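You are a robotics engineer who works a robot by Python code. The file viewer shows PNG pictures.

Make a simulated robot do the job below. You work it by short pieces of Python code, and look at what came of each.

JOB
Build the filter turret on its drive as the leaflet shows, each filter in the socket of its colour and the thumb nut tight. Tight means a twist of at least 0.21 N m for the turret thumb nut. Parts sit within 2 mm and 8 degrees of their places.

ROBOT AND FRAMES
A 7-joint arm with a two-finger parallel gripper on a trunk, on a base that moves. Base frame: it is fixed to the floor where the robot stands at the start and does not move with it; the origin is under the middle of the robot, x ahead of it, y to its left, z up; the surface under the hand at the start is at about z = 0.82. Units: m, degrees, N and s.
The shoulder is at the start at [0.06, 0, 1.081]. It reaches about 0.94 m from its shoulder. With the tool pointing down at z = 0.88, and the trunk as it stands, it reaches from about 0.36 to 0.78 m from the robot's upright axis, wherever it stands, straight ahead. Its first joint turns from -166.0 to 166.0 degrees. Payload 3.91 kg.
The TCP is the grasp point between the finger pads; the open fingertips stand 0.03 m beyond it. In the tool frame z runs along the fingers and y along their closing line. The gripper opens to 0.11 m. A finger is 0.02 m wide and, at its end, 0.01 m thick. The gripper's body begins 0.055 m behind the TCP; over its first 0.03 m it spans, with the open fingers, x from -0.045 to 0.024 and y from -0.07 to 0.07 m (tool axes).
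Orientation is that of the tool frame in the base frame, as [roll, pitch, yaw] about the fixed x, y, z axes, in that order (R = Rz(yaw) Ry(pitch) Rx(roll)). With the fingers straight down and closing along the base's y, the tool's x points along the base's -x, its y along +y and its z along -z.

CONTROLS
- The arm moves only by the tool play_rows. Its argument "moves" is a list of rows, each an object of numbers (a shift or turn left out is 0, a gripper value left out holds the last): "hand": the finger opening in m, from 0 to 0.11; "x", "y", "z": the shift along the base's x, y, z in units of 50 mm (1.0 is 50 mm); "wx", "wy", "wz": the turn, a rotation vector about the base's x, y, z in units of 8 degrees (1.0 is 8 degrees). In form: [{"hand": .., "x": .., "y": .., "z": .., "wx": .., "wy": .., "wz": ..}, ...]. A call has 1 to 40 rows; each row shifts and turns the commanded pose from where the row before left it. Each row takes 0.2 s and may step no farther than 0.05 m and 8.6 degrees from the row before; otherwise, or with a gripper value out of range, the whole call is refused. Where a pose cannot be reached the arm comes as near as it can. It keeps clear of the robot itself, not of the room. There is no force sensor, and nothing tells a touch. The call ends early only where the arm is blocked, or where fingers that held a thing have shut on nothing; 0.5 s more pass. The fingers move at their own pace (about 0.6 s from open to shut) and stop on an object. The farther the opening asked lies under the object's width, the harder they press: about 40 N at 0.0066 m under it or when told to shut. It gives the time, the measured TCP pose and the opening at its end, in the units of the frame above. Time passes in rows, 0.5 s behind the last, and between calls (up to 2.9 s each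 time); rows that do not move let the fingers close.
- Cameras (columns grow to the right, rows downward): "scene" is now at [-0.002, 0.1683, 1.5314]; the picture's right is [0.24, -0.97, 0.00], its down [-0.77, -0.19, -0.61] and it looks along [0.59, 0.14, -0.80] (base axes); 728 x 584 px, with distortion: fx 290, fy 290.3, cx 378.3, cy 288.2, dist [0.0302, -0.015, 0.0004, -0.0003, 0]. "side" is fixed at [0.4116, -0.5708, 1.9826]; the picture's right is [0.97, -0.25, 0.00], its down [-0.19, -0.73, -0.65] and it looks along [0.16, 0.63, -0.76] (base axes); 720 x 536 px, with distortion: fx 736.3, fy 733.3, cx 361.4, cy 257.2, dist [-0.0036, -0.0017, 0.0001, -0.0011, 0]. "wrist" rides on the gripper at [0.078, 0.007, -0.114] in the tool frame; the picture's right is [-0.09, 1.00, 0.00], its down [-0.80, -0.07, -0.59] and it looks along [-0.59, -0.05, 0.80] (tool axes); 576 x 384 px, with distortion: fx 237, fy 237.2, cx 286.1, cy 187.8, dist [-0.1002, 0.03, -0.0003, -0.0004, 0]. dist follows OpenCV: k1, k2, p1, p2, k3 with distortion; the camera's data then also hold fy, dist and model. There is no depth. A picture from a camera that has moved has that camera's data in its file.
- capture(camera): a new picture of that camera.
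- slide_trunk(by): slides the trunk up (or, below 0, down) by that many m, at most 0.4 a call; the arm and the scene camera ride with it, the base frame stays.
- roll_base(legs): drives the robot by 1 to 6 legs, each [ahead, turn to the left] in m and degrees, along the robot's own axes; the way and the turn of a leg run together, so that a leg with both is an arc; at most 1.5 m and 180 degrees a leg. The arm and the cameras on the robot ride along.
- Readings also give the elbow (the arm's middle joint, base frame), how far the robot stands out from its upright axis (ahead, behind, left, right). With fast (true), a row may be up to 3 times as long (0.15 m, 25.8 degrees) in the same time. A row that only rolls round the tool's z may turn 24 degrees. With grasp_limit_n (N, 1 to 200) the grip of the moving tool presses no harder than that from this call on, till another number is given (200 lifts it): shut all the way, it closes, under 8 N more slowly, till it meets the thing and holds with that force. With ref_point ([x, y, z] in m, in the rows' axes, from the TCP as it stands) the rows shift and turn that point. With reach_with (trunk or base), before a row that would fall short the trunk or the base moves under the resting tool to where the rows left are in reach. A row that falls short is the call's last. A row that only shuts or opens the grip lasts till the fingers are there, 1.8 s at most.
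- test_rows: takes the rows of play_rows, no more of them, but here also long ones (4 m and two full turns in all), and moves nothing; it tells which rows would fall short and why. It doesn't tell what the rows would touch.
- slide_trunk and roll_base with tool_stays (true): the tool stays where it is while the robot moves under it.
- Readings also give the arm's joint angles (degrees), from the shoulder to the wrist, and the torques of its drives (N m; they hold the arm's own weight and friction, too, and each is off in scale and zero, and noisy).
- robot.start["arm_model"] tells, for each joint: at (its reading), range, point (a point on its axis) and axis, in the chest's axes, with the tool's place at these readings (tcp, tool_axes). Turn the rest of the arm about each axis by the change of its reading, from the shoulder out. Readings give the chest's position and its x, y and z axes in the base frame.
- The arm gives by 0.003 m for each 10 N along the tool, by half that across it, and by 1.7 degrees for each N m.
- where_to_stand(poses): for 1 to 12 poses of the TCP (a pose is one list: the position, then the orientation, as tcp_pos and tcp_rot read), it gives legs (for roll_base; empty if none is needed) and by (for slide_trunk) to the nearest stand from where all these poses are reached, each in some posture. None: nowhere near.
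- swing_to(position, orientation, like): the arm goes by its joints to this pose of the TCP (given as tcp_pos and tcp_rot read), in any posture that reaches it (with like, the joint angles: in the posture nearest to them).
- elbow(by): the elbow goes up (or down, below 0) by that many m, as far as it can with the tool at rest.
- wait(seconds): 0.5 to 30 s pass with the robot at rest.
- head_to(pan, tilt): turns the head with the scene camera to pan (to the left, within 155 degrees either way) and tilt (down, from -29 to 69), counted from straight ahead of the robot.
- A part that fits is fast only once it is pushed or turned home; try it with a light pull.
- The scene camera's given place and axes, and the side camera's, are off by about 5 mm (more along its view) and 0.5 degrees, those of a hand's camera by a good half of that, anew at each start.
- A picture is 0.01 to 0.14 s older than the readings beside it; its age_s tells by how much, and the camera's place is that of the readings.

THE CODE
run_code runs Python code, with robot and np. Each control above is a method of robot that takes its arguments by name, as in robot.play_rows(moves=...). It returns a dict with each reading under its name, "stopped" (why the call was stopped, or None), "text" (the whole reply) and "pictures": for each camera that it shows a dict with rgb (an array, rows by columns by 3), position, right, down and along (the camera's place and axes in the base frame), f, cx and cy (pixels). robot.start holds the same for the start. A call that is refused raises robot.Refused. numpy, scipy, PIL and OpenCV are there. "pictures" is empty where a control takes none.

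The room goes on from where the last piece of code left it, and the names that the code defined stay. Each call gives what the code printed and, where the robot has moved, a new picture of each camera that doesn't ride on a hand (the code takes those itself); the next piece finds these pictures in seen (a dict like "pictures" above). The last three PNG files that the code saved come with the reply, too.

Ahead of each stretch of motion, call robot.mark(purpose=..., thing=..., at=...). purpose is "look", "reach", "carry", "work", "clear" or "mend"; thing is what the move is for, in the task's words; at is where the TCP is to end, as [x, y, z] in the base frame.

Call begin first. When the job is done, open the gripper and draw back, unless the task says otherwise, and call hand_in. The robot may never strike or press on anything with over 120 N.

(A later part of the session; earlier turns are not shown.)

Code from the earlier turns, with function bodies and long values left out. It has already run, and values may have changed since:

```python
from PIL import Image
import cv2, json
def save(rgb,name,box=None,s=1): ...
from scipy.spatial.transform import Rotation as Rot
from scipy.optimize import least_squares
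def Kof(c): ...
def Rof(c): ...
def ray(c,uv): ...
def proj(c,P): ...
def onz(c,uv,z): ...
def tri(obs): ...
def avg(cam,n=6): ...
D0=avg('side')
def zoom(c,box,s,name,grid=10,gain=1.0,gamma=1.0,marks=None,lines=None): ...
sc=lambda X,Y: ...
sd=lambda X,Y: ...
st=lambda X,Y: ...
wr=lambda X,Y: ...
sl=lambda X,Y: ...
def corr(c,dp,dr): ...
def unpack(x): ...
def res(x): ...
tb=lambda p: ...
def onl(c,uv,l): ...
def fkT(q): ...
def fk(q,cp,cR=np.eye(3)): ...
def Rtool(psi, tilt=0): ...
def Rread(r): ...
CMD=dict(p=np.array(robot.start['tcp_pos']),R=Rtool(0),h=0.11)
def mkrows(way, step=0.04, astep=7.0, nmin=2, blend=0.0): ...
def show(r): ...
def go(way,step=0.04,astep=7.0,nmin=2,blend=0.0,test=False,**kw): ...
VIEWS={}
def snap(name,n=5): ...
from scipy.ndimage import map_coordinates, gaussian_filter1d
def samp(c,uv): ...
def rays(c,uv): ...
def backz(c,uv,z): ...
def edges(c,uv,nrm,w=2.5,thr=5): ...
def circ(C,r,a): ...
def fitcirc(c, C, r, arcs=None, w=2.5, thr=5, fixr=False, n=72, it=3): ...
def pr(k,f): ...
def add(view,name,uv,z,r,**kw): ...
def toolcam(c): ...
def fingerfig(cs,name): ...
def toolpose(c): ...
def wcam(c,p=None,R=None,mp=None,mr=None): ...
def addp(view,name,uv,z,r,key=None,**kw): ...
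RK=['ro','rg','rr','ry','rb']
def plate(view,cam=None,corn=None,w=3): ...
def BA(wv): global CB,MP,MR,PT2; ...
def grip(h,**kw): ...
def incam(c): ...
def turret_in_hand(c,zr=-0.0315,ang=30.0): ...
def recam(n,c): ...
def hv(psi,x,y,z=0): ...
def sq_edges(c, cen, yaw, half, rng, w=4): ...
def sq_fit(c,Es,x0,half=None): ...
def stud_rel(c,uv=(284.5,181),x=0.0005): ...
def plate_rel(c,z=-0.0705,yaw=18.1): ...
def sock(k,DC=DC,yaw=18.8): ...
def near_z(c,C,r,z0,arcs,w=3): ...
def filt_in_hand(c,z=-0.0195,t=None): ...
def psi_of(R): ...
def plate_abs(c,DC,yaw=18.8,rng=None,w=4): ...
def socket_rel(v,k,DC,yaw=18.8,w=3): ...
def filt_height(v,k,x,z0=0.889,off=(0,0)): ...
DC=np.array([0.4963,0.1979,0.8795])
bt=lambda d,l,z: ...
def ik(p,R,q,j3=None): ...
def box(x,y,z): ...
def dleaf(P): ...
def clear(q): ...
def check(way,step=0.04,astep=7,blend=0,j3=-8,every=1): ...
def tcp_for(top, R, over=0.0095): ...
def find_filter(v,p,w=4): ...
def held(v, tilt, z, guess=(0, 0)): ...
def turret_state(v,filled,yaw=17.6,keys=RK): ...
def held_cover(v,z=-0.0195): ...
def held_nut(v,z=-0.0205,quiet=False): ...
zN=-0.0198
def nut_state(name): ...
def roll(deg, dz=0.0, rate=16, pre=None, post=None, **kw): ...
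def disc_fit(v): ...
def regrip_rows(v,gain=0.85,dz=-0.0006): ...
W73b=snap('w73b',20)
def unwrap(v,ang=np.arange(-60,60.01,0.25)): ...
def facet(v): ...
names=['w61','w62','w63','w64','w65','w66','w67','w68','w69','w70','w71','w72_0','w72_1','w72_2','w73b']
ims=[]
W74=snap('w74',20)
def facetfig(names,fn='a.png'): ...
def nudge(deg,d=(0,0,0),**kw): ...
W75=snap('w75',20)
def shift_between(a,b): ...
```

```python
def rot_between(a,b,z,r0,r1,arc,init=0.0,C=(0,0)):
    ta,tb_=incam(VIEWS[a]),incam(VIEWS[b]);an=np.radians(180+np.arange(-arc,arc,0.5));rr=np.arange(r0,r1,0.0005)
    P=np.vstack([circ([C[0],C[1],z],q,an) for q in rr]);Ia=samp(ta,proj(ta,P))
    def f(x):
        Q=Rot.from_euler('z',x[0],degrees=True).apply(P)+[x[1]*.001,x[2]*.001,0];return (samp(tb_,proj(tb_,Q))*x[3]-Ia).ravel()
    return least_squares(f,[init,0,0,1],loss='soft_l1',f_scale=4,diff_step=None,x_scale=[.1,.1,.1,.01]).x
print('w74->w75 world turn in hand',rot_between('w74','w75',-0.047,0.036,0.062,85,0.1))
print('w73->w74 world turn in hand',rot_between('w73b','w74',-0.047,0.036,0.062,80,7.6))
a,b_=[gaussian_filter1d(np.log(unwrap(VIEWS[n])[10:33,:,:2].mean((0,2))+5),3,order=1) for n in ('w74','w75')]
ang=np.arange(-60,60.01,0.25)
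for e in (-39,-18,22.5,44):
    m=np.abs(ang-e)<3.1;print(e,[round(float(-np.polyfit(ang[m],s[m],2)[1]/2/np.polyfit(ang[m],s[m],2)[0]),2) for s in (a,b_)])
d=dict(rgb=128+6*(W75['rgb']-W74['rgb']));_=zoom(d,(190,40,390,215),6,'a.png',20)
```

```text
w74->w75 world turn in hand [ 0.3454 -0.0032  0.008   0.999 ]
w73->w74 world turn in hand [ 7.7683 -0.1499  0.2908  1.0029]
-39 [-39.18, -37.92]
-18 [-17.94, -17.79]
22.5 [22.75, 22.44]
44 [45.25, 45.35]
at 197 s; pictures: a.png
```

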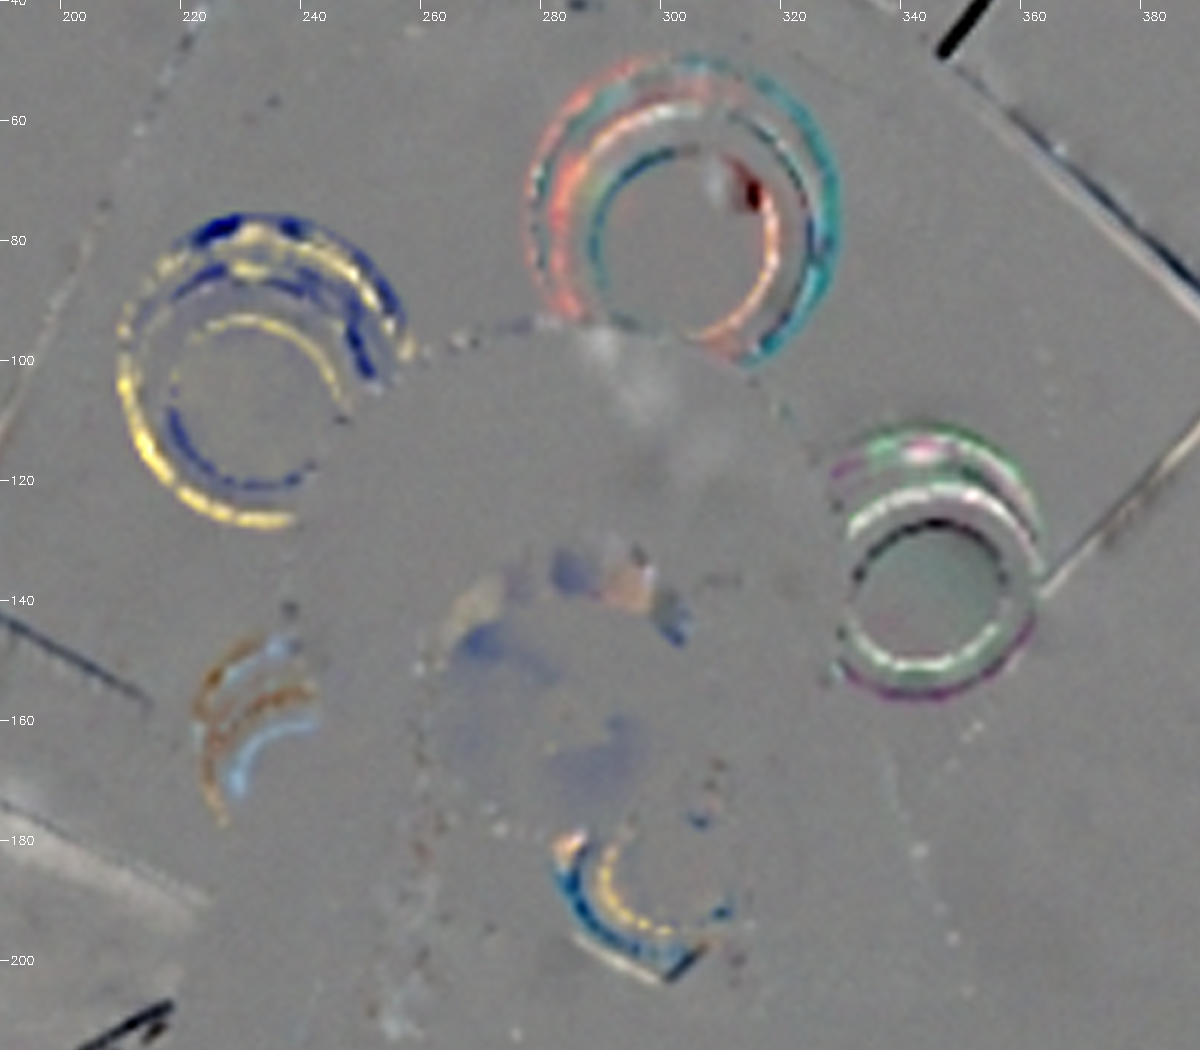

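```python
r=nudge(2.0)
W76=snap('w76',20);facetfig(['w74','w75','w76']);shift_between('w75','w76');print('hand turned',rot_between('w75','w76',-0.047,0.036,0.062,85,1.5))
```

```text
t 197.4 stop None tcp [0.494, 0.1996, 0.9344] [180.0, -0.1, -33.2] open 0.0284 | err mm [-0.6  0.8 -0.1] deg [-0.06 -0.08  0.7 ]
   q [-26.0, 52.3, -58.3, 127.5, 71.1, 45.3, 144.9] tau [-0.47, -16.2, -5.87, -2.65, 0.27, 0.26, 0.29] chest [0.0475, 0.2326, 1.1616]
   cam in tool [ 0.0794  0.0064 -0.1147] [-0.0893  0.0001 -0.5929]
w74 psi 149.1 [(-39.75, 9.3, 5), (-18.25, 10.8, 6), (2.0, 11.1, 3), (22.75, 11.8, 6), (32.5, 1.6, 3), (44.0, 13.1, 4)]
w75 psi 148.8 [(-38.0, 10.8, 4), (-18.0, 10.8, 6), (22.25, 11.0, 5), (30.75, 19.5, 3), (43.75, 12.5, 4)]
w76 psi 146.7 [(-35.25, 11.5, 1), (-15.75, 11.0, 5), (4.5, 11.2, 2), (37.5, 4.2, 4)]
nut moved in the hand by 1.972816898138849 deg
hand turned [ 2.0057 -0.0175  0.1396  1.0086]
at 197 s; pictures: scene, side, a.png
```

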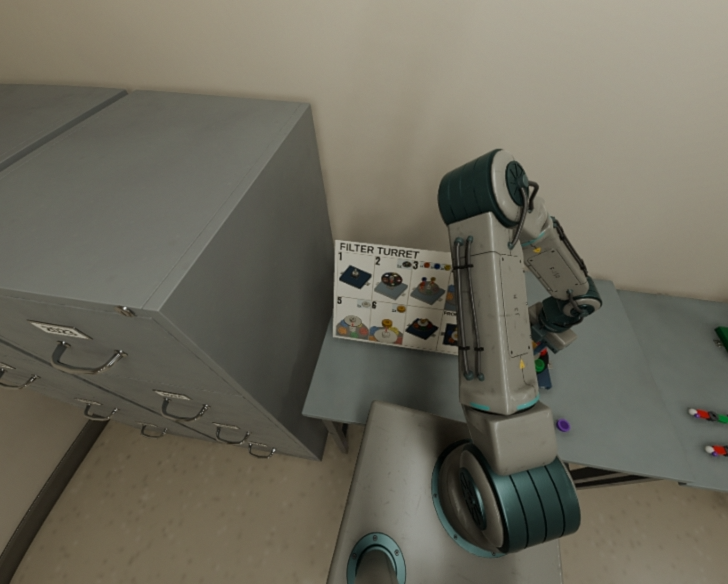

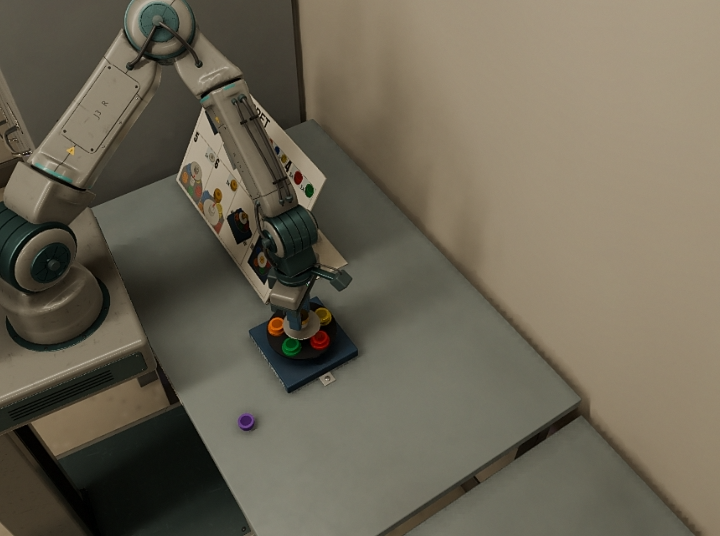

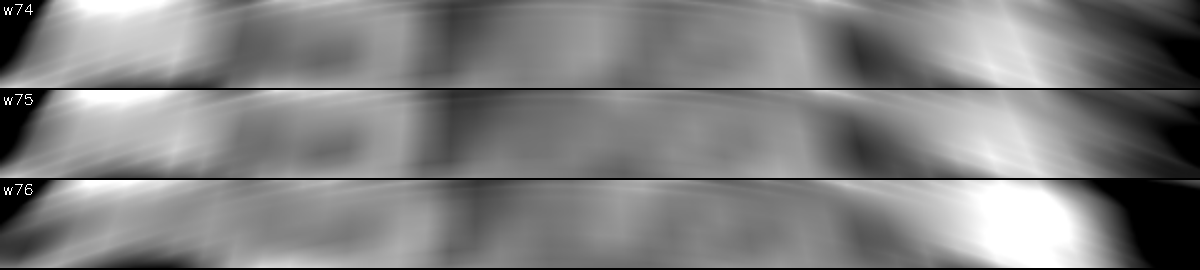

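```python
prev='w76'
for i in range(4):
    r=nudge(3.0);n='w77_%d'%i;snap(n,12);shift_between(prev,n);print('hand turned',rot_between(prev,n,-0.047,0.036,0.062,85,2.7)[0]);prev=n
    if r['joint torques'][6]>0.40 or r['stopped']: break
facetfig(['w76']+['w77_%d'%k for k in range(i+1)])
```

```text
t 198.0 stop None tcp [0.4943, 0.1995, 0.9344] [180.0, 0.0, -35.9] open 0.0281 | err mm [-0.3  0.7 -0.1] deg [-0.  0.  1.]
   q [-26.1, 52.6, -58.5, 127.4, 71.3, 45.7, 147.6] tau [1.28, -15.91, -6.81, -2.95, 0.2, -0.15, 0.45] chest [0.0474, 0.2327, 1.1616]
   cam in tool [ 0.0789  0.0071 -0.1132] [-0.0904  0.0002 -0.5914]
nut moved in the hand by 1.9578874434692302 deg
hand turned 2.8892587970508865
w76 psi 146.7 [(-35.25, 11.5, 1), (-15.75, 11.0, 5), (4.5, 11.2, 2), (37.5, 4.2, 4)]
w77_0 psi 144.0 [(-41.5, 2.5, 7), (-14.0, 10.0, 3), (6.25, 10.3, 10), (26.5, 10.5, 6), (40.0, 4.0, 4)]
at 198 s; pictures: scene, side, a.png
```

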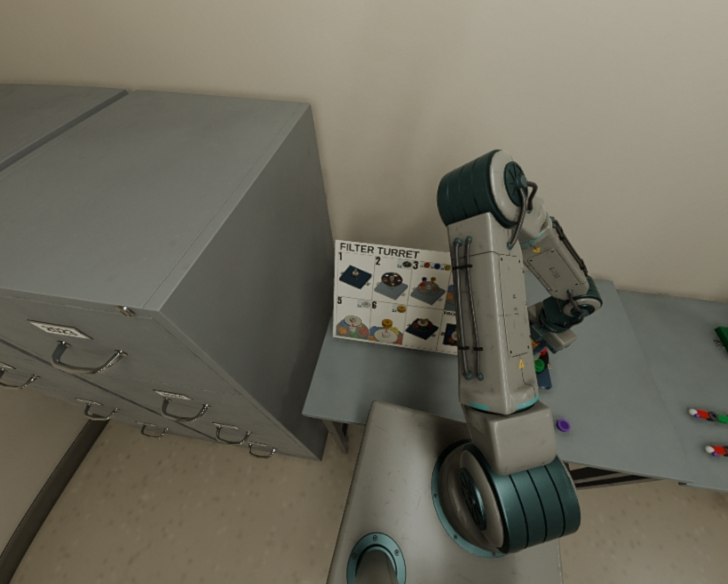

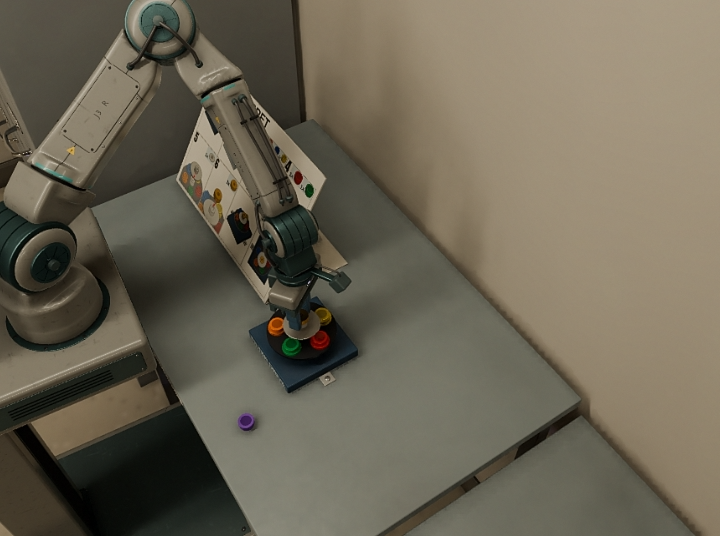

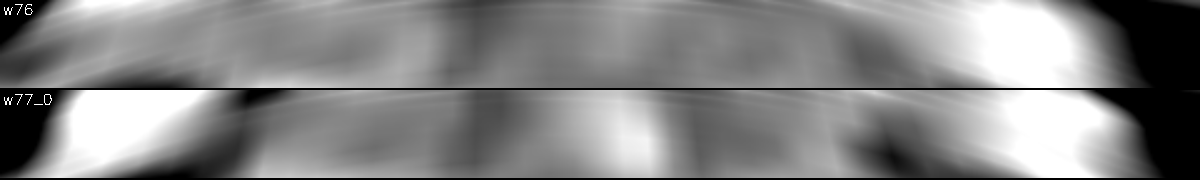

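```python
robot.mark(purpose='clear',thing='thumb nut',at=[0.47,0.17,1.08])
r=grip(0.05)
p=CMD['p'].copy()
r=go([(p+[0,0,0.045],None,0.08)],step=0.03)
W78=snap('w78',10);turret_state(W78,RK,19.0)
c=wcam(W78);x=plate_abs(c,DC);C0=np.r_[x[:2],x[3]+0.0416]
for nm,z,rad in (('nut hole',0.0355,0.0042),('cover',0.0115,0.034),('disc',-0.005,0.064)):
    f=fitcirc(c,C0+[0,0,z],rad,thr=3,n=120);print(nm,np.round((f['C']-C0)[:2]*1000,2),round(f['r']*1000,2))
_=zoom(W78,(160,0,410,200),5,'a.png',20,1.3,0.9)
r=go([(p+[-0.005,-0.005,0.09],None,0.11),((0.47,0.17,1.08),None,None)],step=0.035,blend=0.7)
DF=recam('d0',avg('side'));_=zoom(DF,(240,280,370,400),8,'b.png',10,1.5,0.85)
d=dict(rgb=128+1.5*(DF['rgb']-D0['rgb']));_=zoom(d,(60,40,600,500),2,'c.png',0)
```

```text
t 198.5 stop None tcp [0.4963, 0.1984, 0.9351] [-180.0, 0.0, -36.6] open 0.0502 | err mm [ 1.7 -0.4  0.6] deg [ 0.  -0.   0.3]
   q [-26.0, 52.7, -58.6, 127.2, 71.2, 45.8, 148.1] tau [-0.3, -15.96, -5.79, -2.58, -0.01, 0.15, 0.09] chest [0.0475, 0.2327, 1.1616]
t 199.8 stop None tcp [0.4945, 0.1984, 0.9803] [-180.0, 0.0, -36.6] open 0.0803 | err mm [-0.1 -0.4  0.8] deg [ 0.  -0.   0.3]
   q [-30.2, 48.3, -64.9, 127.4, 63.6, 49.0, 153.3] tau [-0.33, -14.89, -5.85, -3.5, -0.14, 0.2, 0.1] chest [0.0476, 0.2325, 1.1616]
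   cam in tool [ 0.0788  0.0058 -0.1125] [-0.0874 -0.0005 -0.5907]
plate [0.4962 0.1987] yaw 18.84 ring z 0.8802 med 0.20 [(0, 34), (1, 41), (2, 44), (3, 31)]
hub off [1.1465 0.0164] 13
ro filled off mm [ 0.65 -0.41] R 43.3 yaw 19.3 rms 0.23 69
rg filled off mm [ 0.81 -0.43] R 43.9 yaw 20.2 rms 0.31 53
rr filled off mm [0.69 0.18] R 44.3 yaw 19.9 rms 0.16 63
ry filled off mm [-0.19  0.08] R 43.8 yaw 19.2 rms 0.23 63
rb filled off mm [-0.15 -0.28] R 43.7 yaw 19.2 rms 0.22 61
plate [0.4962 0.1987] yaw 18.84 ring z 0.8802 med 0.20 [(0, 34), (1, 41), (2, 44), (3, 31)]
nut hole [-0.03  0.2 ] 4.29
cover [ 1.34 -0.37] 34.16
disc [ 0.72 -0.26] 63.52
t 201.3 stop None tcp [0.4692, 0.1692, 1.0809] [-179.9, 0.0, -36.6] open 0.11 | err mm [-0.8 -0.8  0.9] deg [ 0.08 -0.06  0.3 ]
   q [-38.3, 39.3, -82.7, 127.3, 48.1, 57.7, 157.9] tau [0.44, -11.52, -5.35, -5.27, -0.04, 0.12, 0.1] chest [0.0472, 0.2326, 1.161]
at 201 s; pictures: scene, side, a.png, b.png, c.png
```

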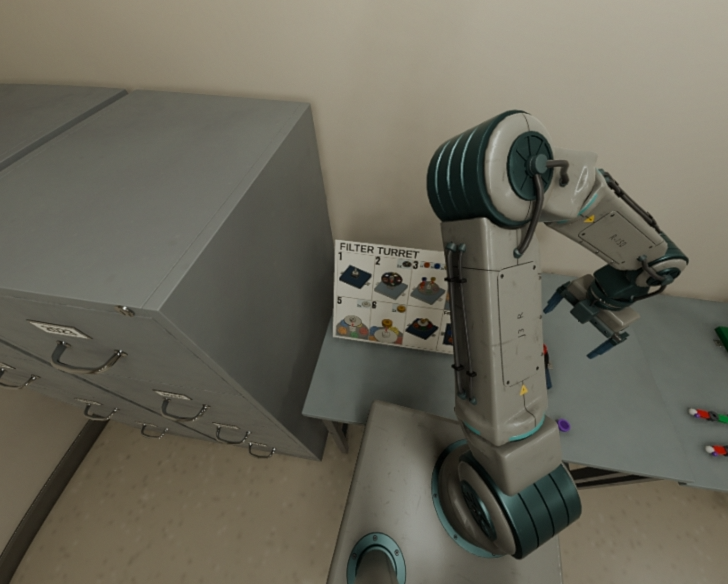

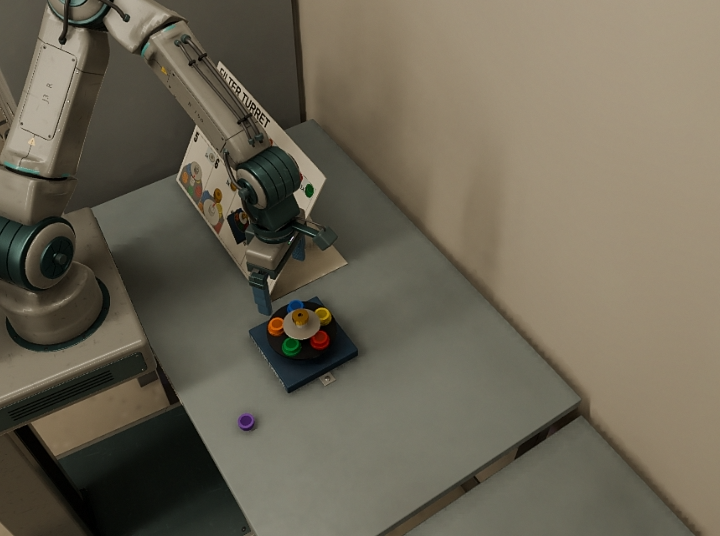

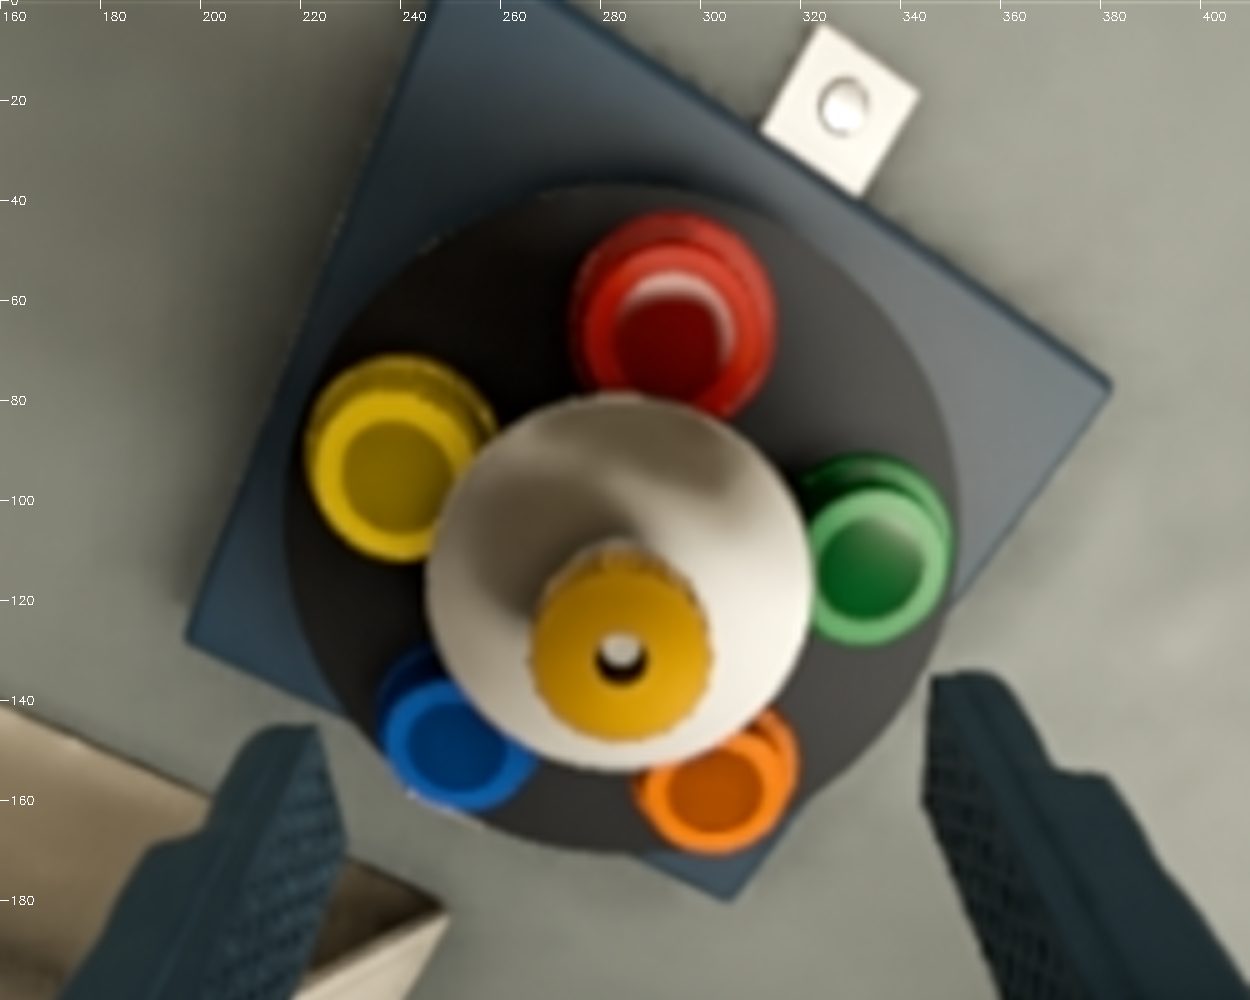

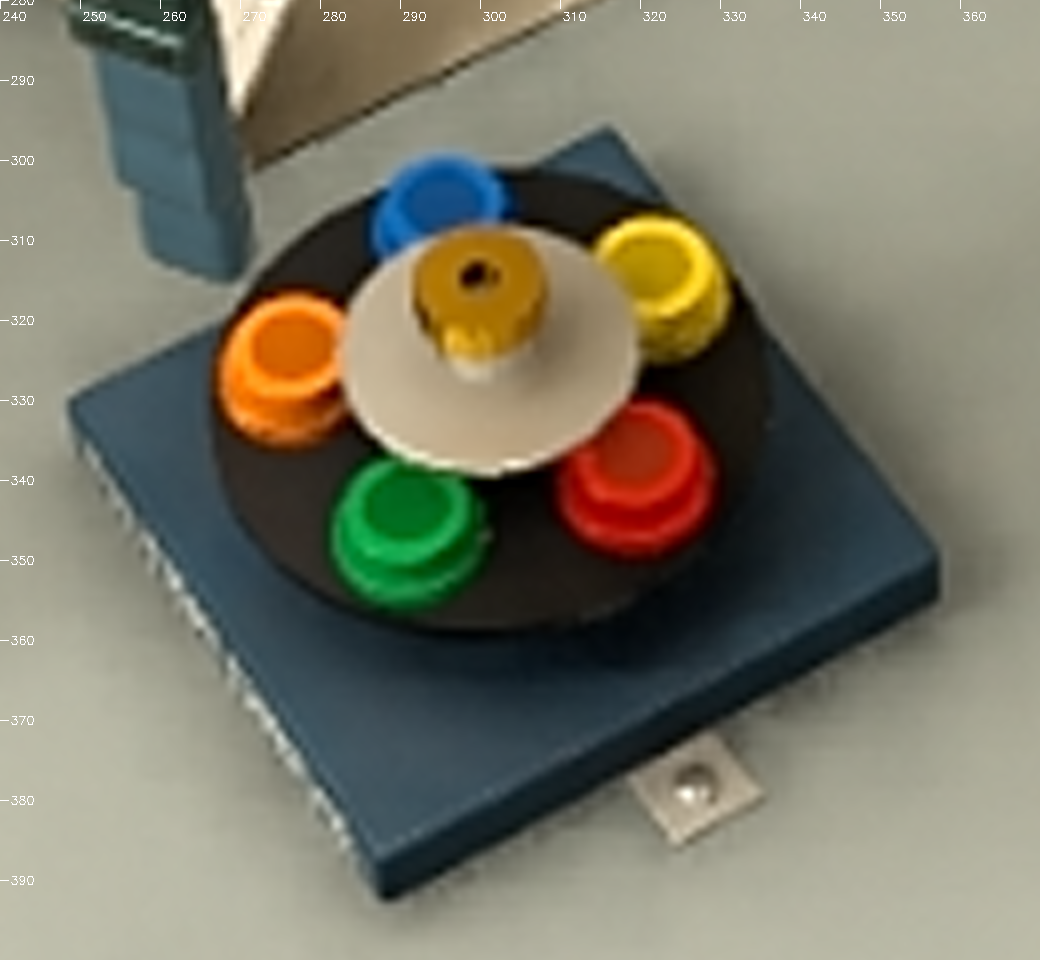

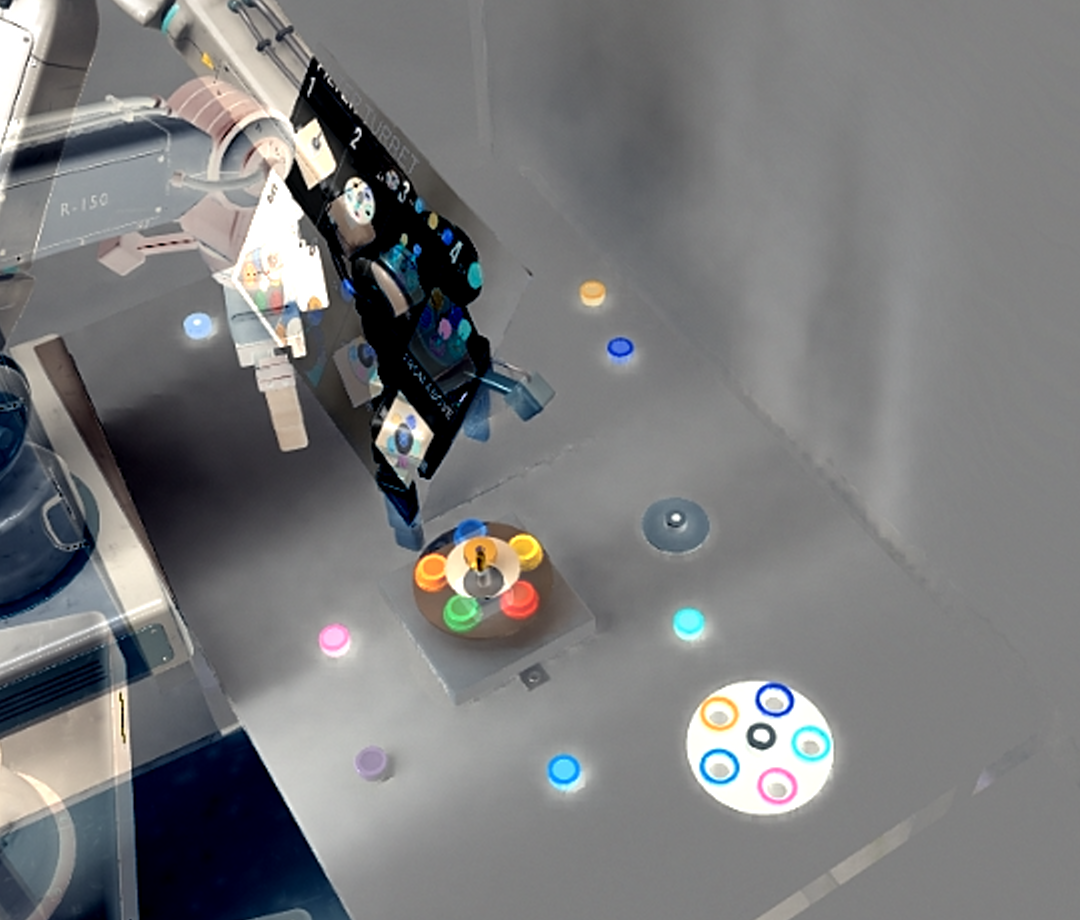

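Request:
hand_in()

```text
Handed in.
```

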